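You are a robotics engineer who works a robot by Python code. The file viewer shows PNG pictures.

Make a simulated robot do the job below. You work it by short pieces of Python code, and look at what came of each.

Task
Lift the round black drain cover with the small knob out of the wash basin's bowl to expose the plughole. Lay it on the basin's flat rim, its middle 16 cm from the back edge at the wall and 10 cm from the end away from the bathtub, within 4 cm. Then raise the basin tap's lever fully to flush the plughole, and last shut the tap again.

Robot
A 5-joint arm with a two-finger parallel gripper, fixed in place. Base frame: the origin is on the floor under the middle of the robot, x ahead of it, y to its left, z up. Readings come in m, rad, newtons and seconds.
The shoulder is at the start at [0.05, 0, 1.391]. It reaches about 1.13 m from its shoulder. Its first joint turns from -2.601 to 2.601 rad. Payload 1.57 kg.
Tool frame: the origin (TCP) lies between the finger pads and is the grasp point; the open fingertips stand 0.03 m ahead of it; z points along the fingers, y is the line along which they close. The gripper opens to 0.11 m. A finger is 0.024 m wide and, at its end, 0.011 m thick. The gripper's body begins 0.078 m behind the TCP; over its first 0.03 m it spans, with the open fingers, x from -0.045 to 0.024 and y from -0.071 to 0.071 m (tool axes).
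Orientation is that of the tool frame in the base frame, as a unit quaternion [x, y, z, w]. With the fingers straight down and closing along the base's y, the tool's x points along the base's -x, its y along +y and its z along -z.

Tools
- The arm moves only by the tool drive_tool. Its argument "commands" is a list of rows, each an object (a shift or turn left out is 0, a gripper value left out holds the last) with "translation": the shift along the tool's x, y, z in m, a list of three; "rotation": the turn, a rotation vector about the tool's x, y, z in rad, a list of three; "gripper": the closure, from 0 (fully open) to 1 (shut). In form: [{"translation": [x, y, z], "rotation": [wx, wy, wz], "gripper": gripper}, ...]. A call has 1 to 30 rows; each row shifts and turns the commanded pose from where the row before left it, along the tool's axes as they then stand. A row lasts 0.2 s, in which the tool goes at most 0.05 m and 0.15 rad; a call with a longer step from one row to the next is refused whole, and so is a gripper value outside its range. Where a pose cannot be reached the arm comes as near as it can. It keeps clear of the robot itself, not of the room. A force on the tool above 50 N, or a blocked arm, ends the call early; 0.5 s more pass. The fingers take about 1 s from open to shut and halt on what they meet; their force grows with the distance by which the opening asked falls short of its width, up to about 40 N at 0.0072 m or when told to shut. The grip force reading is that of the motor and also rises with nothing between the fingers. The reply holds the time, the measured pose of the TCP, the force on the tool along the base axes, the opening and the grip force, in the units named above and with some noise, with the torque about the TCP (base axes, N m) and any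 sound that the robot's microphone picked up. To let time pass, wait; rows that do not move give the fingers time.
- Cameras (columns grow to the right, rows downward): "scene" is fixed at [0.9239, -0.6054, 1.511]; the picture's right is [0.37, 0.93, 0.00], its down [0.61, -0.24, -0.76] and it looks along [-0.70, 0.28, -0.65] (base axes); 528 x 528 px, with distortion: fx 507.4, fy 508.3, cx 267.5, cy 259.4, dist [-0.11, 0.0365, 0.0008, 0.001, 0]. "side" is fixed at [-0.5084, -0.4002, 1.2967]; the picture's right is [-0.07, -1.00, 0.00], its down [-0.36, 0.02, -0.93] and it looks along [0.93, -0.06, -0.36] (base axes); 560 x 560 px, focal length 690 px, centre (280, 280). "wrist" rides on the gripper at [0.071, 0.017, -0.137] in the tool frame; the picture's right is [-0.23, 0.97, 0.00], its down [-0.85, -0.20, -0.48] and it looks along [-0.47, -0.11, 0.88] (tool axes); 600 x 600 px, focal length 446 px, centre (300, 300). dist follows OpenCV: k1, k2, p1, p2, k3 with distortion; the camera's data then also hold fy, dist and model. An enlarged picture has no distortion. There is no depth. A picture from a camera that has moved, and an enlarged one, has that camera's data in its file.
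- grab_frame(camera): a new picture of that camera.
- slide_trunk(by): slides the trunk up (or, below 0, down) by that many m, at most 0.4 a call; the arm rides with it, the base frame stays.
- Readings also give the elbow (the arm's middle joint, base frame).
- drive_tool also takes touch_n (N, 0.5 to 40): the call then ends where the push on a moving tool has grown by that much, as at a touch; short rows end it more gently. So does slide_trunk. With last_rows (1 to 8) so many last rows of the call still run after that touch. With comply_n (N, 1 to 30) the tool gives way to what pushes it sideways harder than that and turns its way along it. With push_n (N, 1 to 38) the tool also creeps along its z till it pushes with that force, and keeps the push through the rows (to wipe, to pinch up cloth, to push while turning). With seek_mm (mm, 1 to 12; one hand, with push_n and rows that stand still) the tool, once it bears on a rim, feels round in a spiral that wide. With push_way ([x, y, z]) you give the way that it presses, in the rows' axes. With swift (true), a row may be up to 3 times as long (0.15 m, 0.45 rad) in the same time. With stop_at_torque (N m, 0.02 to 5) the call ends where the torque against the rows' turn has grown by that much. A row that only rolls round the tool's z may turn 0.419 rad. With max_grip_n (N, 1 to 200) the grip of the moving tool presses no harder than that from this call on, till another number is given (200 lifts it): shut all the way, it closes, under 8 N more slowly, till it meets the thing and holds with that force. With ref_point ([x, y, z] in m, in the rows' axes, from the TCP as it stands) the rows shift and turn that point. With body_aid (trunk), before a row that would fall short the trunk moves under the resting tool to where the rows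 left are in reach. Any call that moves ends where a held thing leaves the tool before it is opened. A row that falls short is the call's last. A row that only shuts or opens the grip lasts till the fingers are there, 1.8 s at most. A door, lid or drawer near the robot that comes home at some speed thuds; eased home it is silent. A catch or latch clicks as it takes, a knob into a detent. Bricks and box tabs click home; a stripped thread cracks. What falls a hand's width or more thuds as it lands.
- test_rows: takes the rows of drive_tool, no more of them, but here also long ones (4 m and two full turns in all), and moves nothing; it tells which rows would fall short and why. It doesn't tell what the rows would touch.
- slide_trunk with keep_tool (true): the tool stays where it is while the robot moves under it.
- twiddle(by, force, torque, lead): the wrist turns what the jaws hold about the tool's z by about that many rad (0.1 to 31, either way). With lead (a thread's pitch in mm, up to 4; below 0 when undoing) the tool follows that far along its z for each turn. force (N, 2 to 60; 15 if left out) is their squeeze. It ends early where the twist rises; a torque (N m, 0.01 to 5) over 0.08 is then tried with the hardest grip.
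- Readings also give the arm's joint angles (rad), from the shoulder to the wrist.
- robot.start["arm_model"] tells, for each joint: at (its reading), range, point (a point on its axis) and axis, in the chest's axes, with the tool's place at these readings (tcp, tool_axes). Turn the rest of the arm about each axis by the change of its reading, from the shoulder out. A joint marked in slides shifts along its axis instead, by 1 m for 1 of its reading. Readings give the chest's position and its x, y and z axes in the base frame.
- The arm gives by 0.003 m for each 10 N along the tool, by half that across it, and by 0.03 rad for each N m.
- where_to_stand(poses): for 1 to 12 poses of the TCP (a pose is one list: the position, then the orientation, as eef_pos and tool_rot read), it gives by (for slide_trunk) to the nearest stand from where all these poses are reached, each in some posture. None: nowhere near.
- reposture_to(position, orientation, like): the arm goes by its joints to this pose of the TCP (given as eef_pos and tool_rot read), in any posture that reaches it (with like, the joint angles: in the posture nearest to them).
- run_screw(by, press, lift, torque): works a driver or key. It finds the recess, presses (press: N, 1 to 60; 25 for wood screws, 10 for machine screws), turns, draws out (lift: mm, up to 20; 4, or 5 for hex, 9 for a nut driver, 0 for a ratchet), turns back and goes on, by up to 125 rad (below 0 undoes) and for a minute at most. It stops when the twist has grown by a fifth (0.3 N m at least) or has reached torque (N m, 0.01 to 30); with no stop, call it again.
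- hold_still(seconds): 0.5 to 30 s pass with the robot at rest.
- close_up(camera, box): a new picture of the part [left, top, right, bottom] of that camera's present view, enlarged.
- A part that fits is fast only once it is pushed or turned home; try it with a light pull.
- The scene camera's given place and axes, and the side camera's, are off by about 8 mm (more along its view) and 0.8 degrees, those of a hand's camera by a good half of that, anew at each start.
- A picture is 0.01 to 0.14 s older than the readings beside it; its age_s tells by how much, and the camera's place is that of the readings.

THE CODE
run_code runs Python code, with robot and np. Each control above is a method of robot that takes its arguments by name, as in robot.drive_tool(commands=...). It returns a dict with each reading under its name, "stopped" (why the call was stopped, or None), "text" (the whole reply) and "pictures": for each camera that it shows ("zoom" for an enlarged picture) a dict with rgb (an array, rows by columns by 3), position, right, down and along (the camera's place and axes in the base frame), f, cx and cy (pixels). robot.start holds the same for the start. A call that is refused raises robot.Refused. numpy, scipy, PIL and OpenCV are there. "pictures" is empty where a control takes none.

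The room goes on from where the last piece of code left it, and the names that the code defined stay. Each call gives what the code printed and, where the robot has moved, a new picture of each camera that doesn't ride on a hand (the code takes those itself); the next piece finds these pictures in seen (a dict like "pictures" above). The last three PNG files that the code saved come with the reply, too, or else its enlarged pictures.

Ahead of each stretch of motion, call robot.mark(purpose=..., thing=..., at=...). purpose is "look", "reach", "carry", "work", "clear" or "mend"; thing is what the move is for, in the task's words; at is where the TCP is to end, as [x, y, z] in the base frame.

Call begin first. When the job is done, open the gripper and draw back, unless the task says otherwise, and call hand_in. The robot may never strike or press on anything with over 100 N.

Request:
begin()

```text
The code runs in /workdir/runs/start0.
time_s: 0.0
eef_pos: [0.5863, -0.2402, 1.1521]
tool_rot: [0.0, 1.0, 0.0, 0.0]
ft_force: [0.9, -1.0, 0.6]
torque: [-0.02, -0.01, 0.03]
opening: 0.1098
grip_force: 0.1
joint angles: [0.421, 0.0, 0.0, 0.068, 0.0, -1.571, -0.421]
elbow: [0.4969, -0.2006, 1.3919]
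trunk travel left (down, up): [-0.886, 0.084]
chest position: [-0.0002, -0.0014, 1.3917]
chest axes: [[1.0, -0.0002, 0.0001], [0.0002, 1.0, 0.0], [-0.0001, 0.0, 1.0]]
at 0 s; pictures: scene, side
```

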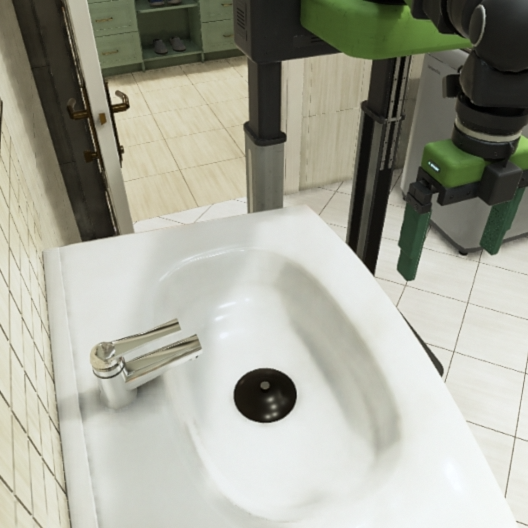

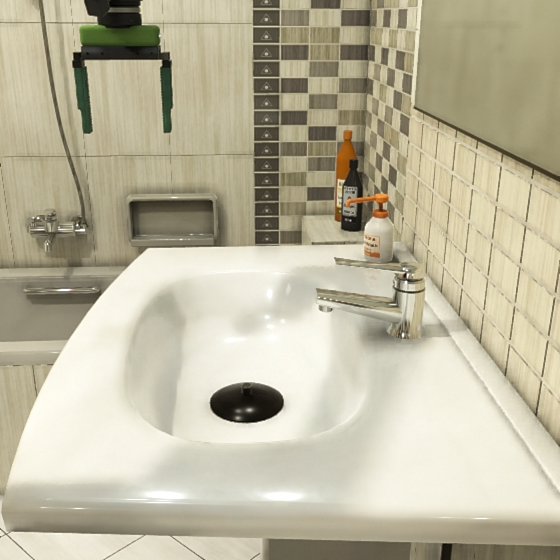

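```python
import json
from PIL import Image
s=robot.start
for k,v in s.items():
    if k not in('pictures','text'): print(k,v)
for k,p in s['pictures'].items():
    print(k,{a:b for a,b in p.items() if a!='rgb'})
r=robot.grab_frame(camera='wrist')
for k,p in r['pictures'].items():
    print(k,{a:b for a,b in p.items() if a!='rgb'})
    Image.fromarray(p['rgb']).save('w0.png')
w0=r['pictures']['wrist']
z1=robot.close_up(camera='side',box=[195,355,300,460])['pictures']['zoom']
z2=robot.close_up(camera='scene',box=[215,345,315,445])['pictures']['zoom']
print({a:b for a,b in z1.items() if a!='rgb'},z1['rgb'].shape)
Image.fromarray(z1['rgb']).save('z1.png');Image.fromarray(z2['rgb']).save('z2.png')
```

```text
stopped None
time_s 0.0
eef_pos [0.5863, -0.2402, 1.1521]
tool_rot [0.0, 1.0, 0.0, 0.0]
ft_force [0.9, -1.0, 0.6]
torque [-0.02, -0.01, 0.03]
opening 0.1098
grip_force 0.1
joint angles [0.421, 0.0, 0.0, 0.068, 0.0, -1.571, -0.421]
elbow [0.4969, -0.2006, 1.3919]
trunk travel left (down, up) [-0.886, 0.084]
chest position [-0.0002, -0.0014, 1.3917]
chest axes [[1.0, -0.0002, 0.0001], [0.0002, 1.0, 0.0], [-0.0001, 0.0, 1.0]]
arm_model {'at': [0.42097, 0.0, 0.0, 0.06807, 0.0, -1.5708, -0.4208], 'range': [[-2.56563, 2.56563], [0.0, 0.0], [0.0, 0.0], [0.0, 0.38397], [-2.86234, 2.86234], [-2.00713, 2.00713], [-3.00197, 3.00197]], 'point': [[0.0501, 0.0, -0.1099], [0.0502, 0.0, 0.0001], [0.4152, -0.1635, 0.0001], [0.4957, -0.1995, 0.0001], [0.4957, -0.1995, 0.0001], [0.587, -0.2404, 0.0001], [0.5869, -0.2404, -0.0649]], 'axis': [[-0.0001, 0.0, -1.0], [0.0, 0.0, 0.0], [0.0, 0.0, 0.0], [0.9127, -0.4087, -0.0001], [0.9127, -0.4087, -0.0001], [-0.4087, -0.9127, 0.0001], [-0.0002, 0.0, -1.0]], 'slides': [False, False, False, True, False, False, False], 'tcp': [0.5869, -0.2404, -0.2379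], 'tool_axes': [[-1.0, 0.0002, 0.0002], [0.0001, 1.0, 0.0], [-0.0002, 0.0, -1.0]]}
scene {'position': array([ 0.9239, -0.6054,  1.511 ]), 'right': array([0.3671, 0.9302, 0.    ]), 'down': array([ 0.608 , -0.2399, -0.7568]), 'along': array([-0.704 ,  0.2778, -0.6537]), 'f': 507.4, 'cx': 267.5, 'cy': 259.4, 'fy': 508.3, 'dist': array([-0.11  ,  0.0365,  0.0008,  0.001 ,  0.    ]), 'model': 'radial', 'age_s': 0.016}
wrist {'position': array([ 0.5149, -0.2242,  1.2893]), 'right': array([2.273e-01, 9.739e-01, 5.000e-04]), 'down': array([ 0.8555, -0.2   ,  0.4777]), 'along': array([ 0.4653, -0.1081, -0.8786]), 'f': 445.9, 'cx': 300.0, 'cy': 300.0, 'age_s': 0.04}
side {'position': array([-0.5084, -0.4002,  1.2967]), 'right': array([-0.0678, -0.9977,  0.    ]), 'down': array([-0.3566,  0.0242, -0.934 ]), 'along': array([ 0.9318, -0.0633, -0.3574]), 'f': 690.0, 'cx': 280.0, 'cy': 280.0, 'age_s': 0.021}
wrist {'position': array([ 0.5149, -0.2242,  1.2893]), 'right': array([2.273e-01, 9.739e-01, 5.000e-04]), 'down': array([ 0.8555, -0.2   ,  0.4777]), 'along': array([ 0.4653, -0.1081, -0.8786]), 'f': 445.9, 'cx': 300.0, 'cy': 300.0, 'age_s': 0.04}
{'position': array([-0.5084, -0.4002,  1.2967]), 'right': array([-0.0678, -0.9977,  0.    ]), 'down': array([-0.3566,  0.0242, -0.934 ]), 'along': array([ 0.9318, -0.0633, -0.3574]), 'f': 3679.9, 'cx': 453.3, 'cy': -400.0, 'age_s': 0.021} (560, 560, 3)
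at 0 s; pictures: w0.png, z1.png, z2.png
```

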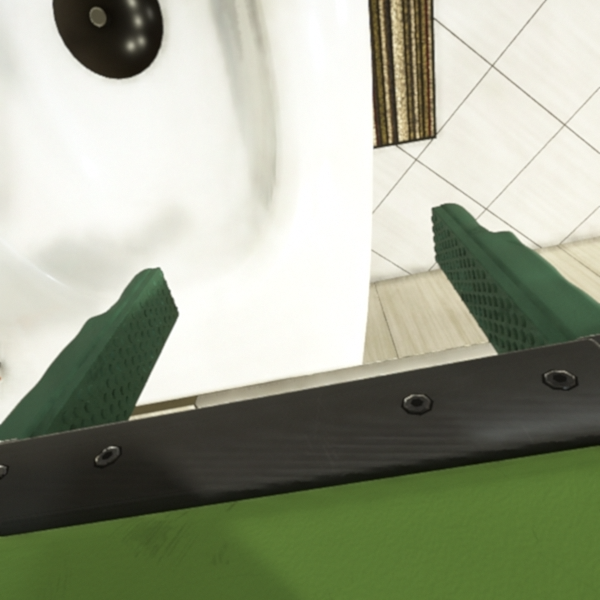

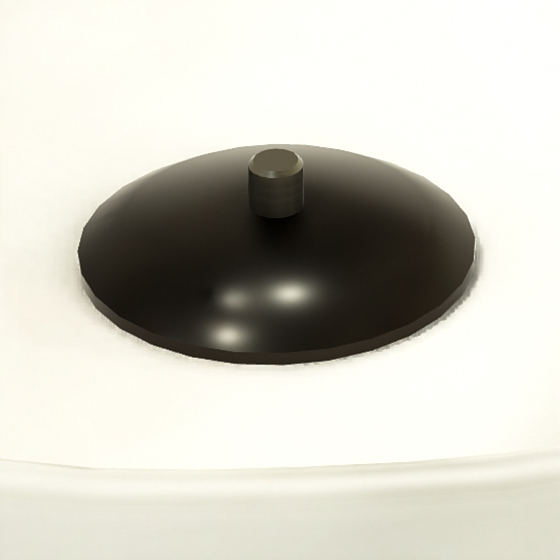

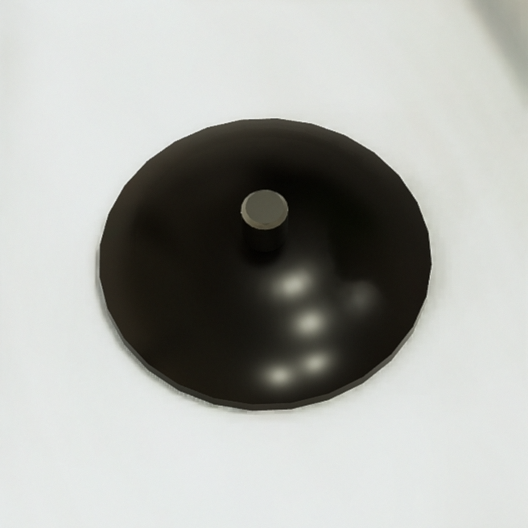

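```python
import cv2
from scipy.spatial.transform import Rotation as R
np.set_printoptions(precision=4,suppress=True)
def ray(p,u,v):
    if 'dist' in p and p.get('dist') is not None:
        K=np.array([[p['f'],0,p['cx']],[0,p.get('fy',p['f']),p['cy']],[0,0,1]])
        x,y=cv2.undistortPoints(np.array([[[u,v]]],float),K,np.array(p['dist']))[0,0]
    else:
        x=(u-p['cx'])/p['f'];y=(v-p['cy'])/p.get('fy',p['f'])
    d=np.array(p['right'])*x+np.array(p['down'])*y+np.array(p['along'])
    return np.array(p['position']),d/np.linalg.norm(d)
def tri(*rs):
    A=np.zeros((3,3));b=np.zeros(3)
    for o,d in rs:
        M=np.eye(3)-np.outer(d,d);A+=M;b+=M@o
    X=np.linalg.solve(A,b)
    return X,[round(float(np.linalg.norm(np.cross(X-o,d))),4) for o,d in rs]
def proj(p,X):
    d=np.array(X)-p['position'];x=d@p['right']/(d@p['along']);y=d@p['down']/(d@p['along'])
    if p.get('dist') is not None:
        k1,k2,p1,p2,k3=p['dist'];r2=x*x+y*y;g=1+k1*r2+k2*r2*r2
        x,y=x*g+2*p1*x*y+p2*(r2+2*x*x),y*g+p1*(r2+2*y*y)+2*p2*x*y
    return np.array([x*p['f']+p['cx'],y*p.get('fy',p['f'])+p['cy']])
def onz(r,z):
    o,d=r;return o+d*(z-o[2])/d[2]
sc0=s['pictures']['scene'];sd0=s['pictures']['side']
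print(tri(ray(z1,275,161),ray(z2,264.5,208)))
print(tri(ray(z1,275,161),ray(z2,264.5,208),ray(w0,97.5,16.5)))
t1=robot.close_up(camera='side',box=[305,230,445,370])['pictures']['zoom']
t2=robot.close_up(camera='scene',box=[80,295,220,435])['pictures']['zoom']
Image.fromarray(t1['rgb']).resize((1120,1120),Image.LANCZOS).save('z1.png');Image.fromarray(t2['rgb']).resize((1056,1056),Image.LANCZOS).save('z2.png')
```

```text
(array([ 0.431 , -0.4139,  0.7632]), [0.0017, 0.0017])
(array([ 0.4324, -0.4136,  0.7627]), [0.0013, 0.0026, 0.0017])
at 0 s; pictures: z1.png, z2.png
```

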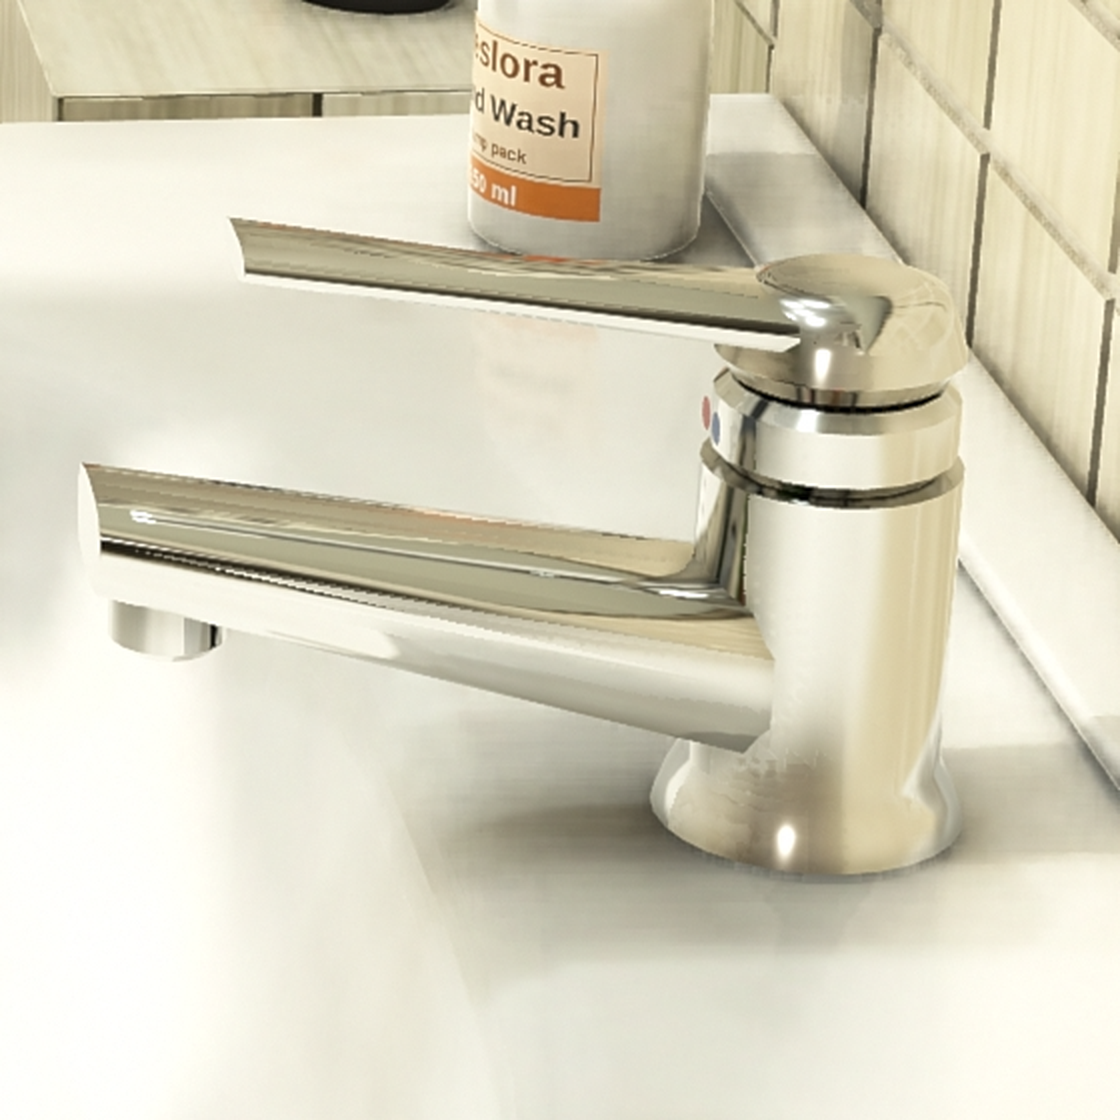

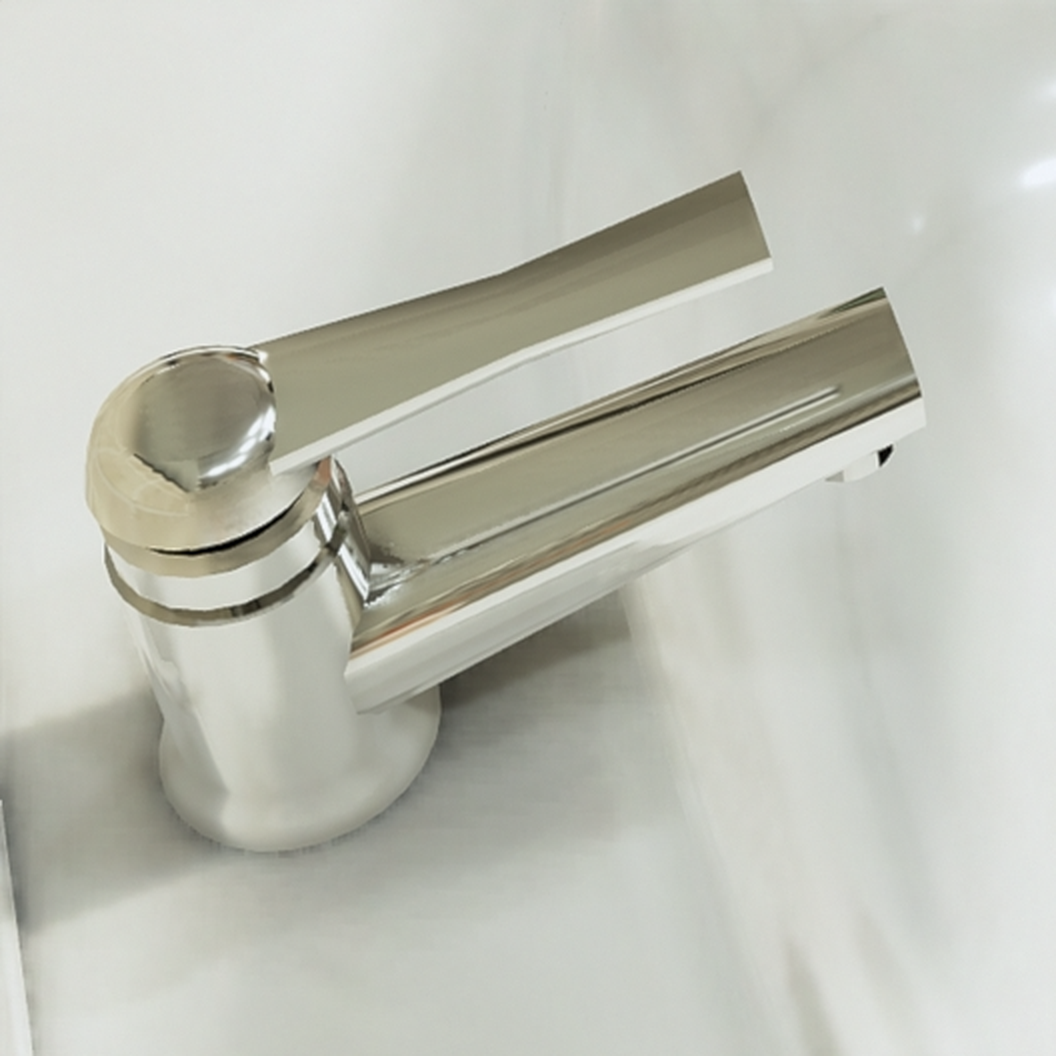

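```python
def T(a,b,pa=t1,pb=t2): return tri(ray(pa,a[0]/2,a[1]/2),ray(pb,b[0]/2,b[1]/2))
print('lever tip +x',T((229,218),(771,259)))
print('lever tip -x',T((243,274),(741,171)))
print('spout tip +x',T((83,463),(921,398)))
print('spout tip -x',T((100,545),(884,287)))
print('cap top',T((850,275),(190,410)))
print('base centre',T((806,812),(298,745)))
c1=robot.close_up(camera='scene',box=[20,200,140,320])['pictures']['zoom']
c2=robot.close_up(camera='scene',box=[240,170,360,290])['pictures']['zoom']
c3=robot.close_up(camera='side',box=[0,440,120,560])['pictures']['zoom']
c4=robot.close_up(camera='side',box=[440,440,560,560])['pictures']['zoom']
c5=robot.close_up(camera='side',box=[90,200,210,320])['pictures']['zoom']
c6=robot.close_up(camera='side',box=[330,180,450,300])['pictures']['zoom']
Image.fromarray(np.hstack([c1['rgb'],c2['rgb']])).save('a.png')
Image.fromarray(np.hstack([c3['rgb'],c4['rgb']])).save('b.png')
Image.fromarray(np.hstack([c5['rgb'],c6['rgb']])).save('c.png')
```

```text
lever tip +x (array([ 0.4363, -0.5436,  0.9678]), [0.0008, 0.0008])
lever tip -x (array([ 0.4102, -0.5429,  0.9663]), [0.0012, 0.0012])
spout tip +x (array([ 0.4401, -0.5185,  0.9189]), [0.0012, 0.0012])
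spout tip -x (array([ 0.4064, -0.5175,  0.9163]), [0.0009, 0.0009])
cap top (array([ 0.4241, -0.6552,  0.9584]), [0.0001, 0.0001])
base centre (array([ 0.4251, -0.6553,  0.8502]), [0.0007, 0.0007])
at 0 s; pictures: a.png, b.png, c.png
```

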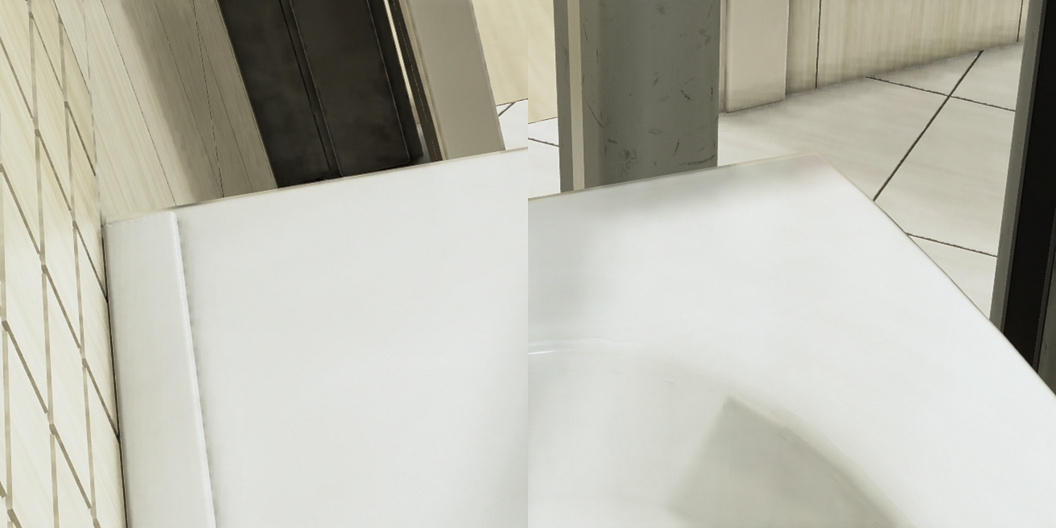

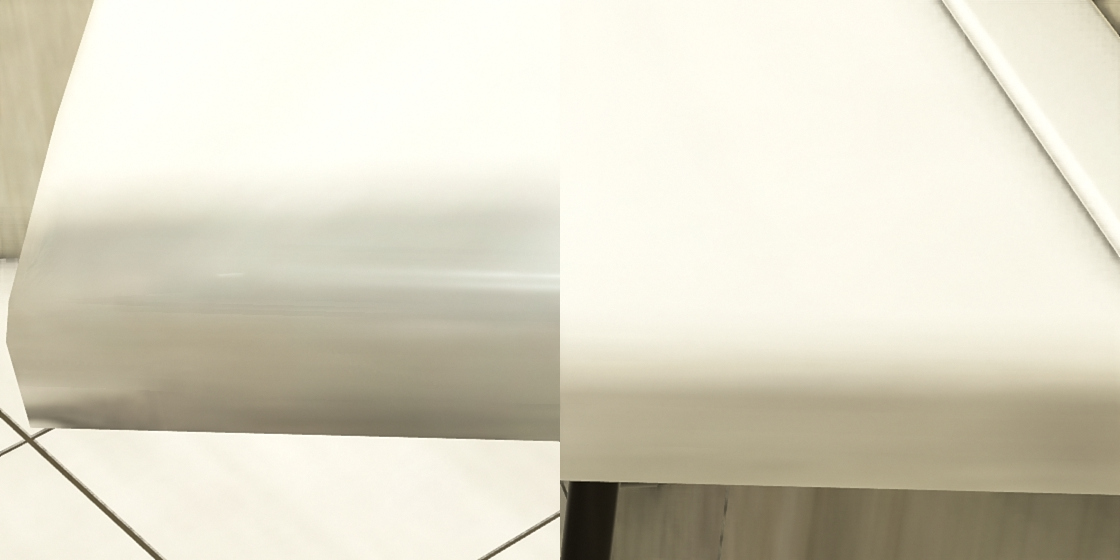

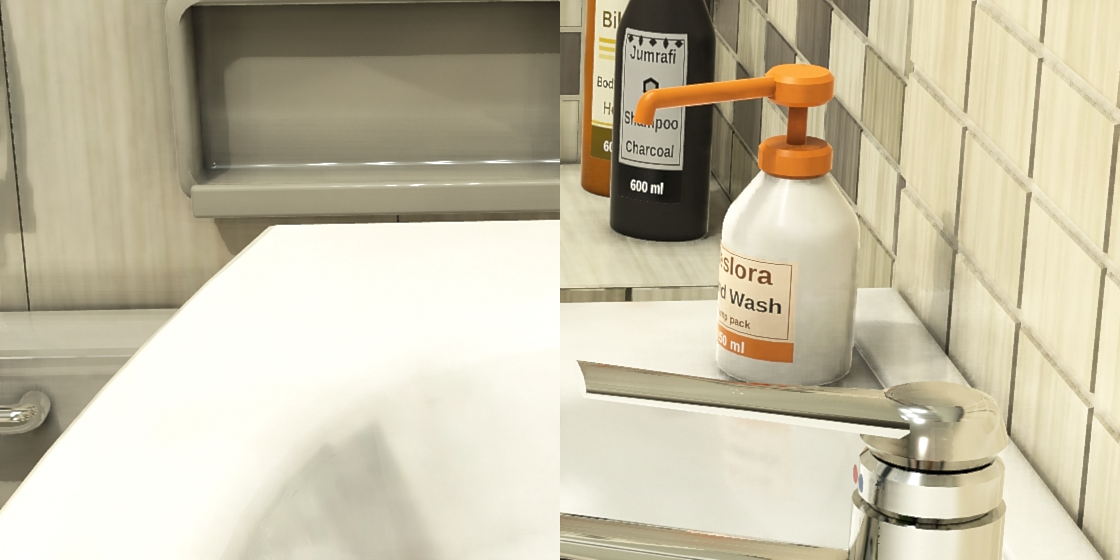

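```python
for z in (0.845,0.85,0.86):
    print('z',z)
    print(' back near corner',onz(ray(c1,105,224),z),'ledge',onz(ray(c1,176,209),z),'end',onz(ray(c1,520,149),z),'wall',onz(ray(c1,128,520),z),onz(ray(c1,215,520),z))
    print(' front near corner',onz(ray(c2,822-528,154),z),onz(ray(c2,5,198),z))
    print(' side: front near',onz(ray(c3,10,300),z),onz(ray(c4,300,375),z),'ledge',onz(ray(c4,558,260),z),onz(ray(c4,558,35),z))
    print(' side: far',onz(ray(c5,272,226),z),onz(ray(c6,895-560,288),z))
    print(' bowl near edge',[onz(ray(sd0,*q),z) for q in [(250,444),(330,430),(360,405),(180,437)]])
    print(' bowl edge scene',[onz(ray(sc0,*q),z) for q in [(240,248),(185,260),(160,283),(152,310)]])
print(tri(ray(c2,822-528,154),ray(c3,10,300)))
kn=np.array([0.432,-0.4137,0.763])
d=np.linalg.norm(kn-z1['position']);dz=(kn-z1['position'])@z1['along']
print('knob dia',56*dz/z1['f'],'cover dia',397*dz/z1['f'])
for zz in np.arange(0.763,0.72,-0.004): print(round(zz,3),proj(z1,[0.431,-0.4122,zz]),proj(z2,[0.431,-0.4155,zz]))
print(robot.test_rows(commands=[{'translation':[0.155,-0.173,0.0]},{'translation':[0,0,0.37]}])['text'])
print(robot.where_to_stand(poses=[[0.432,-0.414,0.78,0,1,0,0]])['text'])
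```

```text
z 0.845
 back near corner [ 0.0074 -0.7499  0.845 ] ledge [ 0.008  -0.7167  0.845 ] end [ 0.022  -0.5494  0.845 ] wall [ 0.2165 -0.7503  0.845 ] [ 0.2299 -0.7163  0.845 ]
 front near corner [ 0.0612 -0.1673  0.845 ] [ 0.0426 -0.3214  0.845 ]
 side: front near [ 0.0678 -0.1635  0.845 ] [ 0.0113 -0.6511  0.845 ] ledge [ 0.0431 -0.7202  0.845 ] [ 0.1239 -0.7572  0.845 ]
 side: far [ 0.8712 -0.2192  0.845 ] [ 0.8806 -0.7561  0.845 ]
 bowl near edge [array([ 0.1543, -0.4112,  0.845 ]), array([ 0.1762, -0.5052,  0.845 ]), array([ 0.2287, -0.55  ,  0.845 ]), array([ 0.1736, -0.3314,  0.845 ])]
 bowl edge scene [array([ 0.1524, -0.362 ,  0.845 ]), array([ 0.1474, -0.4774,  0.845 ]), array([ 0.1952, -0.5393,  0.845 ]), array([ 0.26  , -0.5685,  0.845 ])]
z 0.85
 back near corner [ 0.0142 -0.7488  0.85  ] ledge [ 0.0149 -0.7158  0.85  ] end [ 0.0288 -0.5498  0.85  ] wall [ 0.2218 -0.7492  0.85  ] [ 0.2351 -0.7154  0.85  ]
 front near corner [ 0.0676 -0.1706  0.85  ] [ 0.0493 -0.3235  0.85  ]
 side: front near [ 0.0614 -0.1661  0.85  ] [ 0.0055 -0.6483  0.85  ] ledge [ 0.037  -0.7166  0.85  ] [ 0.1169 -0.7533  0.85  ]
 side: far [ 0.8559 -0.2212  0.85  ] [ 0.8652 -0.7521  0.85  ]
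 bowl near edge [array([ 0.1469, -0.4111,  0.85  ]), array([ 0.1686, -0.5041,  0.85  ]), array([ 0.2205, -0.5483,  0.85  ]), array([ 0.166 , -0.3322,  0.85  ])]
 bowl edge scene [array([ 0.1582, -0.3638,  0.85  ]), array([ 0.1532, -0.4784,  0.85  ]), array([ 0.2007, -0.5398,  0.85  ]), array([ 0.265 , -0.5687,  0.85  ])]
z 0.86
 back near corner [ 0.028  -0.7466  0.86  ] ledge [ 0.0286 -0.7142  0.86  ] end [ 0.0423 -0.5507  0.86  ] wall [ 0.2324 -0.7471  0.86  ] [ 0.2455 -0.7138  0.86  ]
 front near corner [ 0.0806 -0.1771  0.86  ] [ 0.0625 -0.3278  0.86  ]
 side: front near [ 0.0486 -0.1714  0.86  ] [-0.006  -0.6427  0.86  ] ledge [ 0.0247 -0.7095  0.86  ] [ 0.1029 -0.7454  0.86  ]
 side: far [ 0.8253 -0.2253  0.86  ] [ 0.8345 -0.7442  0.86  ]
 bowl near edge [array([ 0.1323, -0.4109,  0.86  ]), array([ 0.1534, -0.5018,  0.86  ]), array([ 0.2042, -0.545 ,  0.86  ]), array([ 0.1509, -0.3337,  0.86  ])]
 bowl edge scene [array([ 0.1698, -0.3674,  0.86  ]), array([ 0.1649, -0.4803,  0.86  ]), array([ 0.2116, -0.5408,  0.86  ]), array([ 0.2749, -0.5693,  0.86  ])]
(array([ 0.0633, -0.1668,  0.8475]), [0.0018, 0.0018])
knob dia 0.016250540612516642 cover dia 0.11520472541373404
0.763 [274.903  162.9189] [265.0328 208.292 ]
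0.759 [275.1418 175.0351] [265.07   215.2773]
0.755 [275.3799 187.1189] [265.1069 222.2217]
0.751 [275.6173 199.1705] [265.1436 229.1256]
0.747 [275.8542 211.19  ] [265.1802 235.9893]
0.743 [276.0904 223.1774] [265.2165 242.8133]
0.739 [276.326 235.133] [265.2525 249.5978]
0.735 [276.5609 247.0568] [265.2884 256.3432]
0.731 [276.7952 258.9491] [265.3241 263.0498]
0.727 [277.0289 270.8098] [265.3596 269.7179]
0.723 [277.262  282.6392] [265.3949 276.3479]
would fall short: row 2 (row 2: the arm can't take that pose from this posture; short by 0.371 m and 0.0 rad; no clear posture reaches the last pose from here; with body_aid the robot looks for a place from which the rows are in reach)
by: None
at 0 s; pictures: scene, side
```

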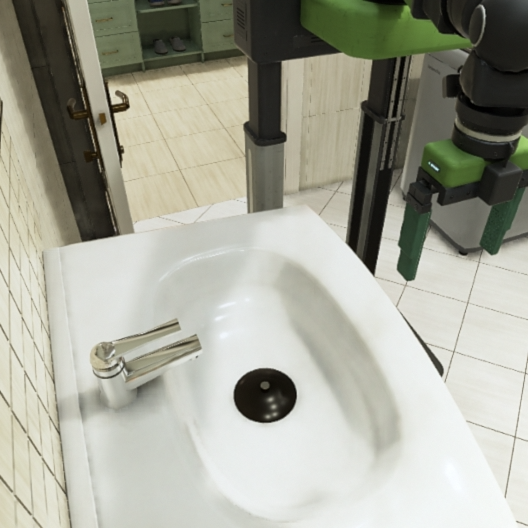

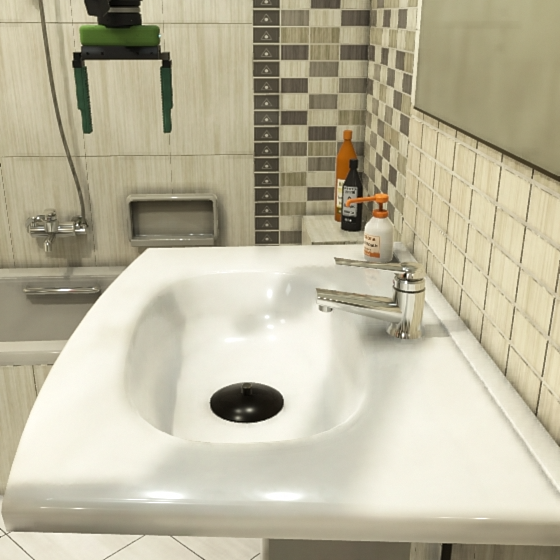

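```python
def ortho(p,z,x0=-0.1,x1=1.0,y0=-0.85,y1=-0.05,res=0.001):
    xs=np.arange(x0,x1,res);ys=np.arange(y1,y0,-res)
    X,Y=np.meshgrid(xs,ys);P=np.stack([X,Y,np.full_like(X,z)],-1)
    uv=proj(p,P.reshape(-1,3)).reshape(2,*X.shape).astype(np.float32)
    im=cv2.remap(np.ascontiguousarray(p['rgb']),uv[0],uv[1],cv2.INTER_LINEAR)
    for x in np.arange(np.ceil(x0*10)/10,x1,0.1):
        u=int(round((x-x0)/res));cv2.line(im,(u,0),(u,im.shape[0]),(0,150,255),1);cv2.putText(im,'%.1f'%x,(u+2,12),0,0.45,(255,0,0))
    for y in np.arange(np.ceil(y0*10)/10,y1,0.1):
        v=int(round((y1-y)/res));cv2.line(im,(0,v),(im.shape[1],v),(0,150,255),1);cv2.putText(im,'%.1f'%y,(2,v-2),0,0.45,(255,0,0))
    cv2.circle(im,(int((0.12-x0)/res),int((y1+0.589)/res)),int(0.0576/res),(255,0,0),1)
    return im
Image.fromarray(ortho(sc0,0.85)).save('a.png');Image.fromarray(ortho(sd0,0.85)).save('b.png');Image.fromarray(ortho(w0,0.85)).save('c.png')
for z in (0.78,0.7821,0.8021,0.7521,0.8521,1.1521):
    print(z,robot.where_to_stand(poses=[[0.432,-0.414,z,0,1,0,0]])['text'])
```

```text
0.78 by: None
0.7821 by: None
0.8021 by: None
0.7521 by: -0.4
0.8521 by: -0.3
1.1521 by: 0.0
at 0 s; pictures: scene, side, a.png, b.png, c.png
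```

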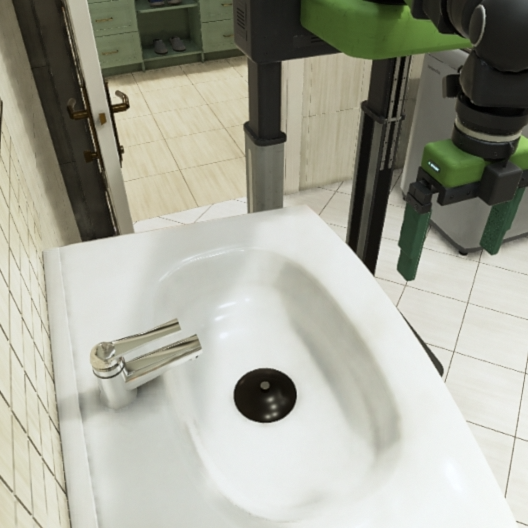

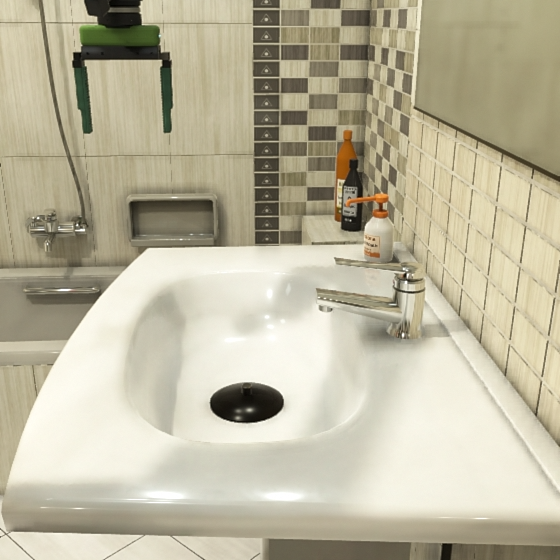

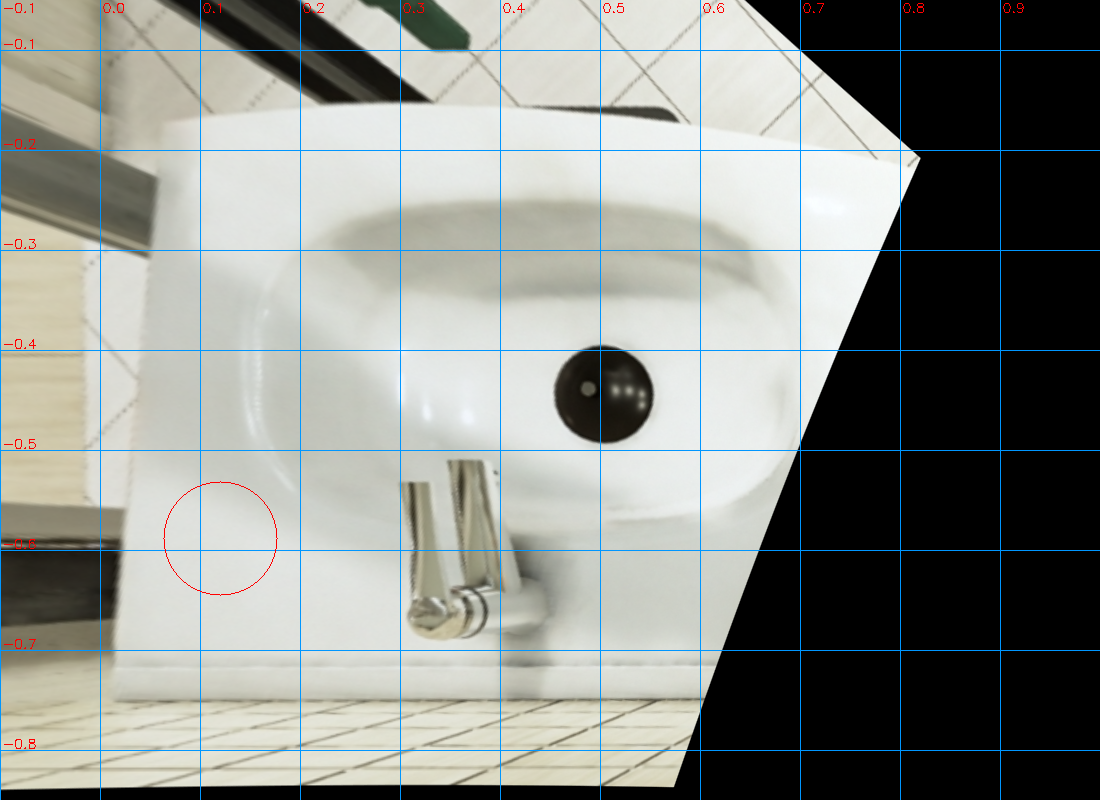

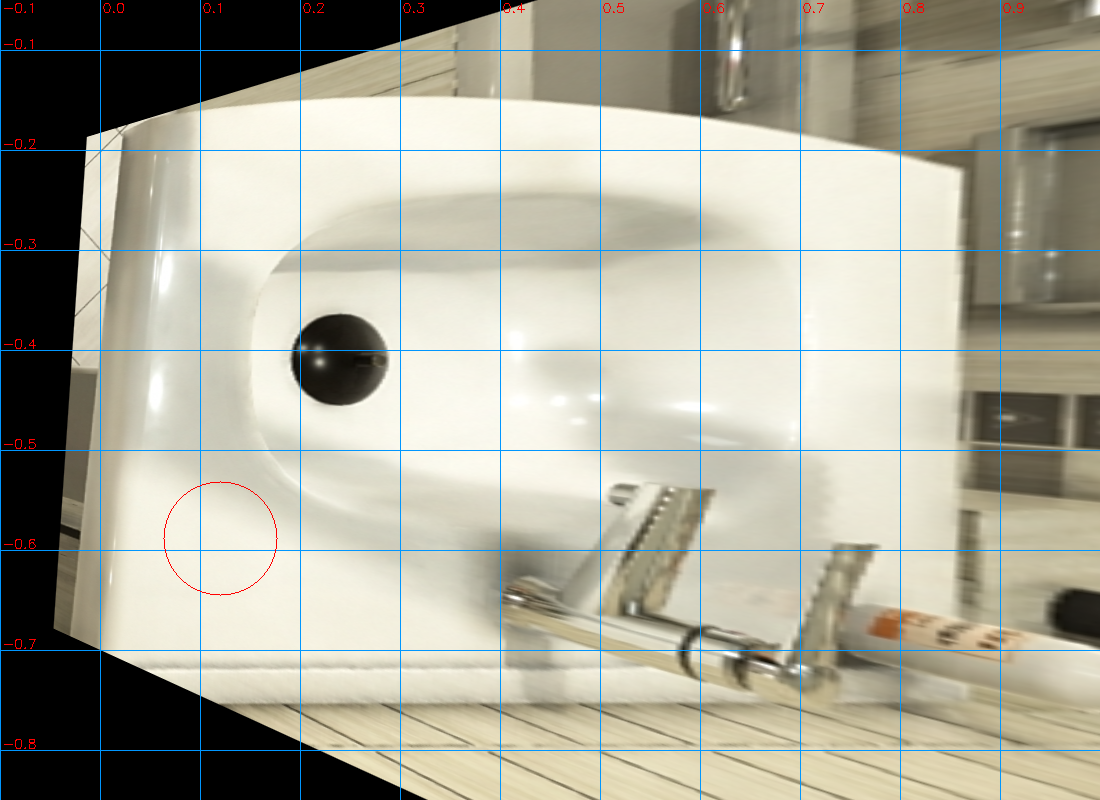

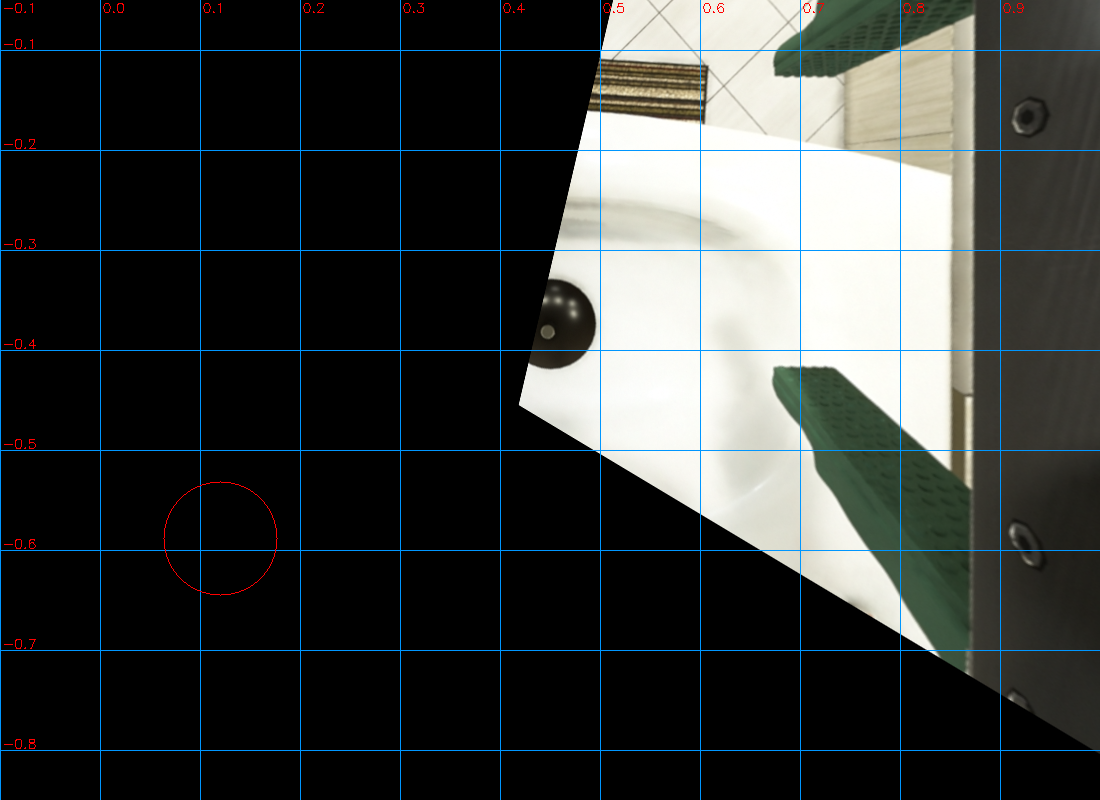

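```python
for dz in (0.002,0.005,0.01,0.02,0.03,0.05,0.08,-0.005,-0.01,-0.03,-0.05):
    print(dz,robot.test_rows(commands=[{'translation':[0,0,dz]}])['text'])
g1=robot.close_up(camera='side',box=[50,0,200,150])['pictures']['zoom']
g2=robot.close_up(camera='scene',box=[368,130,528,290])['pictures']['zoom']
Image.fromarray(g1['rgb']).resize((1120,1120),Image.LANCZOS).save('a.png');Image.fromarray(g2['rgb']).resize((1056,1056),Image.LANCZOS).save('b.png')
print([m for m in dir(robot) if not m.startswith('_')])
```

```text
0.002 every row is in reach
0.005 would fall short: row 1 (row 1: the arm can't take that pose from this posture; short by 0.005 m and 0.0 rad; no clear posture reaches the last pose from here; with body_aid the robot looks for a place from which the rows are in reach)
0.01 would fall short: row 1 (row 1: the arm can't take that pose from this posture; short by 0.01 m and 0.0 rad; no clear posture reaches the last pose from here; with body_aid the robot looks for a place from which the rows are in reach)
0.02 would fall short: row 1 (row 1: the arm can't take that pose from this posture; short by 0.02 m and 0.0 rad; no clear posture reaches the last pose from here; with body_aid the robot looks for a place from which the rows are in reach)
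0.03 would fall short: row 1 (row 1: the arm can't take that pose from this posture; short by 0.03 m and 0.0 rad; no clear posture reaches the last pose from here; with body_aid the robot looks for a place from which the rows are in reach)
0.05 would fall short: row 1 (row 1: the arm can't take that pose from this posture; short by 0.05 m and 0.0 rad; the last pose is in reach with the trunk moved by -0.05 m; with body_aid the robot looks for a place from which the rows are in reach)
0.08 would fall short: row 1 (row 1: the arm can't take that pose from this posture; short by 0.08 m and 0.0 rad; no clear posture reaches the last pose from here; with body_aid the robot looks for a place from which the rows are in reach)
-0.005 would fall short: row 1 (row 1: the arm can't take that pose from this posture; short by 0.005 m and 0.0 rad; no clear posture reaches the last pose from here; with body_aid the robot looks for a place from which the rows are in reach)
-0.01 would fall short: row 1 (row 1: the arm can't take that pose from this posture; short by 0.01 m and 0.0 rad; no clear posture reaches the last pose from here; with body_aid the robot looks for a place from which the rows are in reach)
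-0.03 would fall short: row 1 (row 1: the arm can't take that pose from this posture; short by 0.03 m and 0.0 rad; no clear posture reaches the last pose from here; with body_aid the robot looks for a place from which the rows are in reach)
-0.05 would fall short: row 1 (row 1: the arm can't take that pose from this posture; short by 0.05 m and 0.0 rad; the last pose is in reach with the trunk moved by 0.05 m; with body_aid the robot looks for a place from which the rows are in reach)
['Refused', 'start']
at 0 s; pictures: scene, side, a.png, b.png
```

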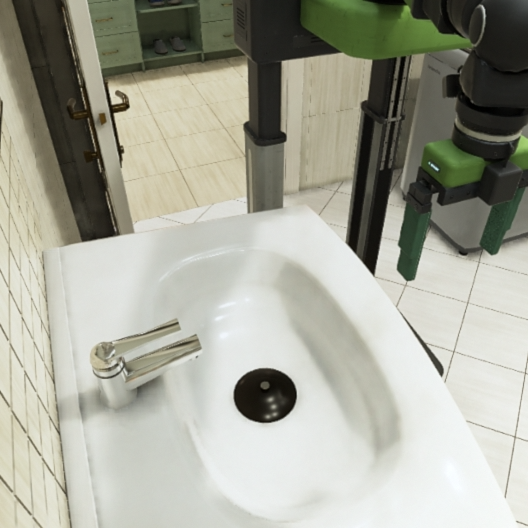

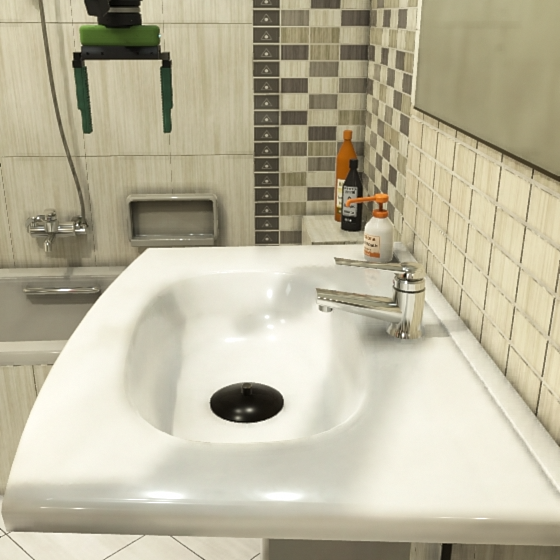

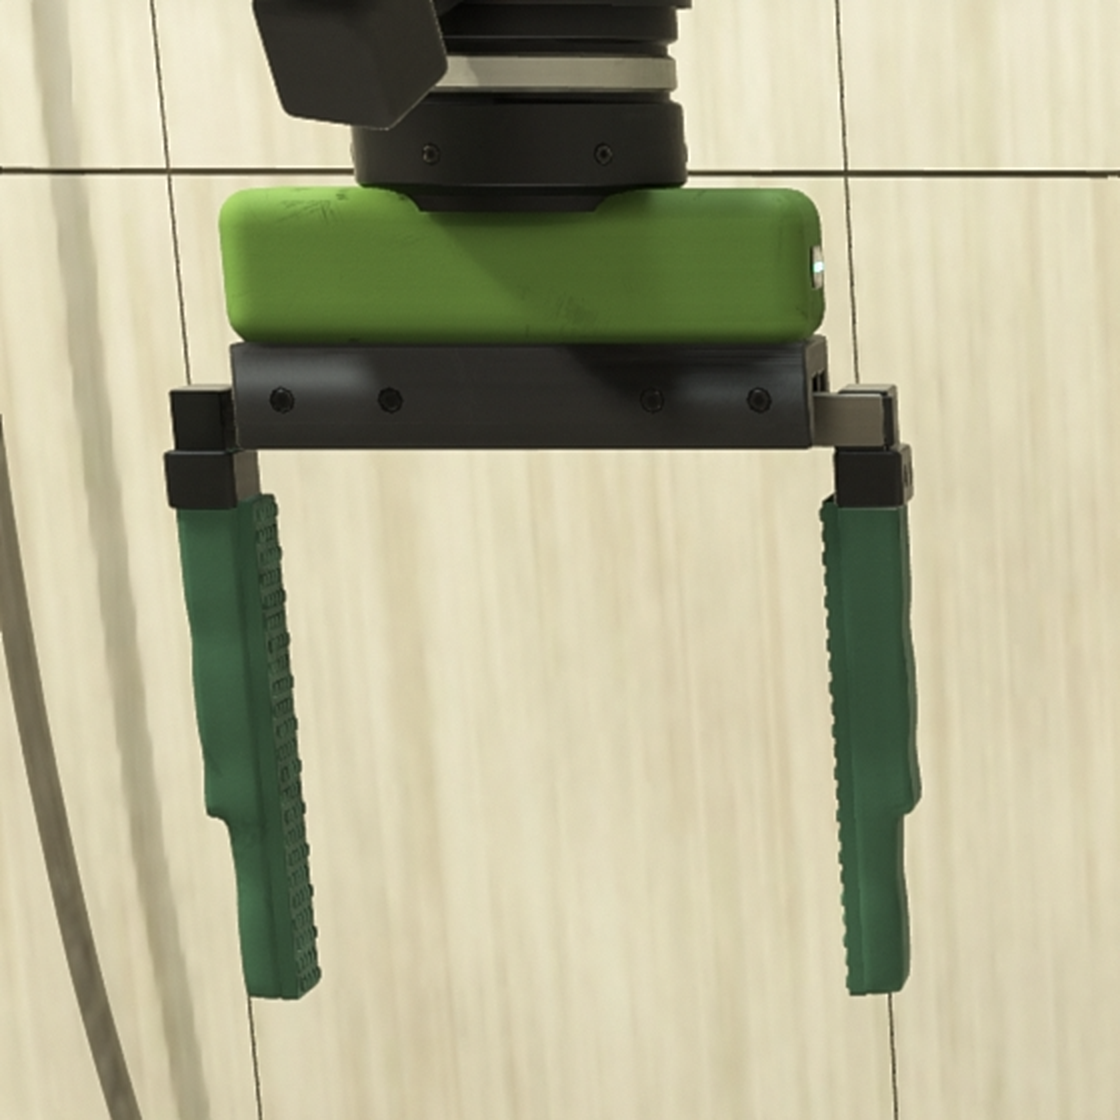

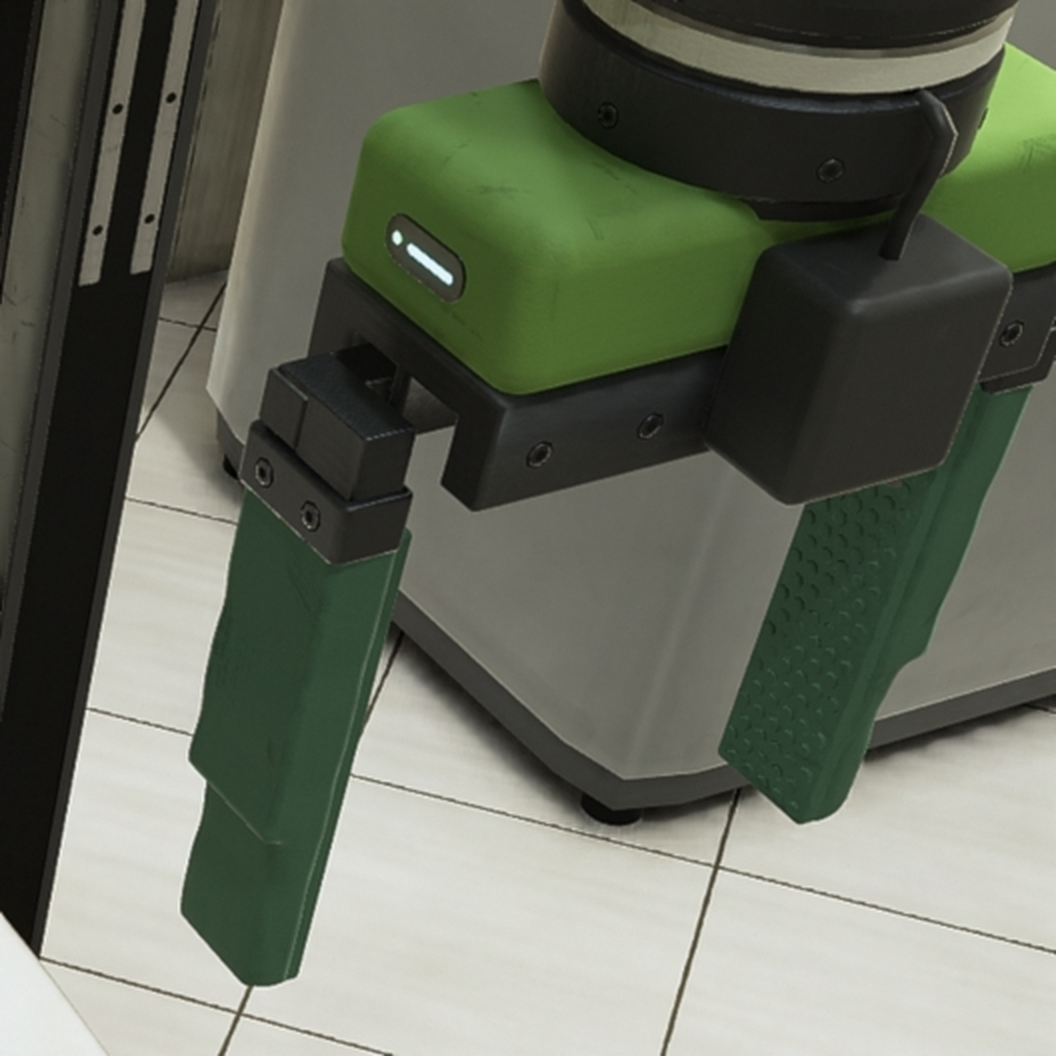

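```python
last=dict(robot.start)
def show(r):
    global last
    last=r
    print({k:r[k] for k in r if k in('stopped','time_s','eef_pos','tool_rot','ft_force','torque','opening','grip_force','joint angles','chest position') or 'sound' in k})
    return r
def rows_from(poses,p0,R0,grips=None):
    rows=[];p=np.array(p0,float);Q=R0
    for i,(pp,QQ) in enumerate(poses):
        row={'translation':[float(x) for x in Q.inv().apply(np.array(pp)-p)],'rotation':[float(x) for x in (Q.inv()*QQ).as_rotvec()]}
        if grips is not None: row['gripper']=float(grips[i])
        rows.append(row);p=np.array(pp,float);Q=QQ
    return rows
def ease(n): return [(1-np.cos(np.pi*(i+1)/n))/2 for i in range(n)]
Rd=R.from_quat([0,1,0,0])
p0=np.array(last['eef_pos']);p1=np.array([0.432,-0.4137,p0[2]])
E=ease(8)
rows=rows_from([(p0+(p1-p0)*e,Rd) for e in E],p0,Rd,[0.6*(i+1)/8 for i in range(8)])
print(robot.test_rows(commands=rows)['text'])
robot.mark(purpose='reach',thing='round black drain cover with the small knob',at=[0.432,-0.414,0.781])
r1=show(robot.drive_tool(commands=rows))
w1=robot.grab_frame(camera='wrist')['pictures']['wrist']
r2=show(robot.slide_trunk(by=-0.25))
w2=robot.grab_frame(camera='wrist')['pictures']['wrist']
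Image.fromarray(np.hstack([w1['rgb'],w2['rgb']])).save('a.png')
```

```text
every row is in reach
{'stopped': None, 'time_s': 2.2, 'eef_pos': [0.432, -0.415, 1.1516], 'tool_rot': [-0.001, 1.0, 0.0, 0.001], 'ft_force': [-0.3, -0.6, -0.3], 'torque': [0.0, -0.01, 0.01], 'opening': 0.0446, 'grip_force': 0.0, 'joint angles': [0.826, 0.0, 0.0, 0.044, 0.002, -1.571, -0.827], 'chest position': [-0.0002, -0.0014, 1.3917]}
{'stopped': None, 'time_s': 5.5, 'eef_pos': [0.4323, -0.4135, 0.9038], 'tool_rot': [-0.001, 1.0, 0.0, 0.001], 'ft_force': [-0.1, 0.4, 0.6], 'torque': [0.03, -0.01, 0.0], 'opening': 0.0446, 'grip_force': 0.1, 'joint angles': [0.826, 0.0, 0.0, 0.044, 0.0, -1.571, -0.827], 'chest position': [-0.0003, 0.0001, 1.1414]}
at 6 s; pictures: scene, side, a.png
```

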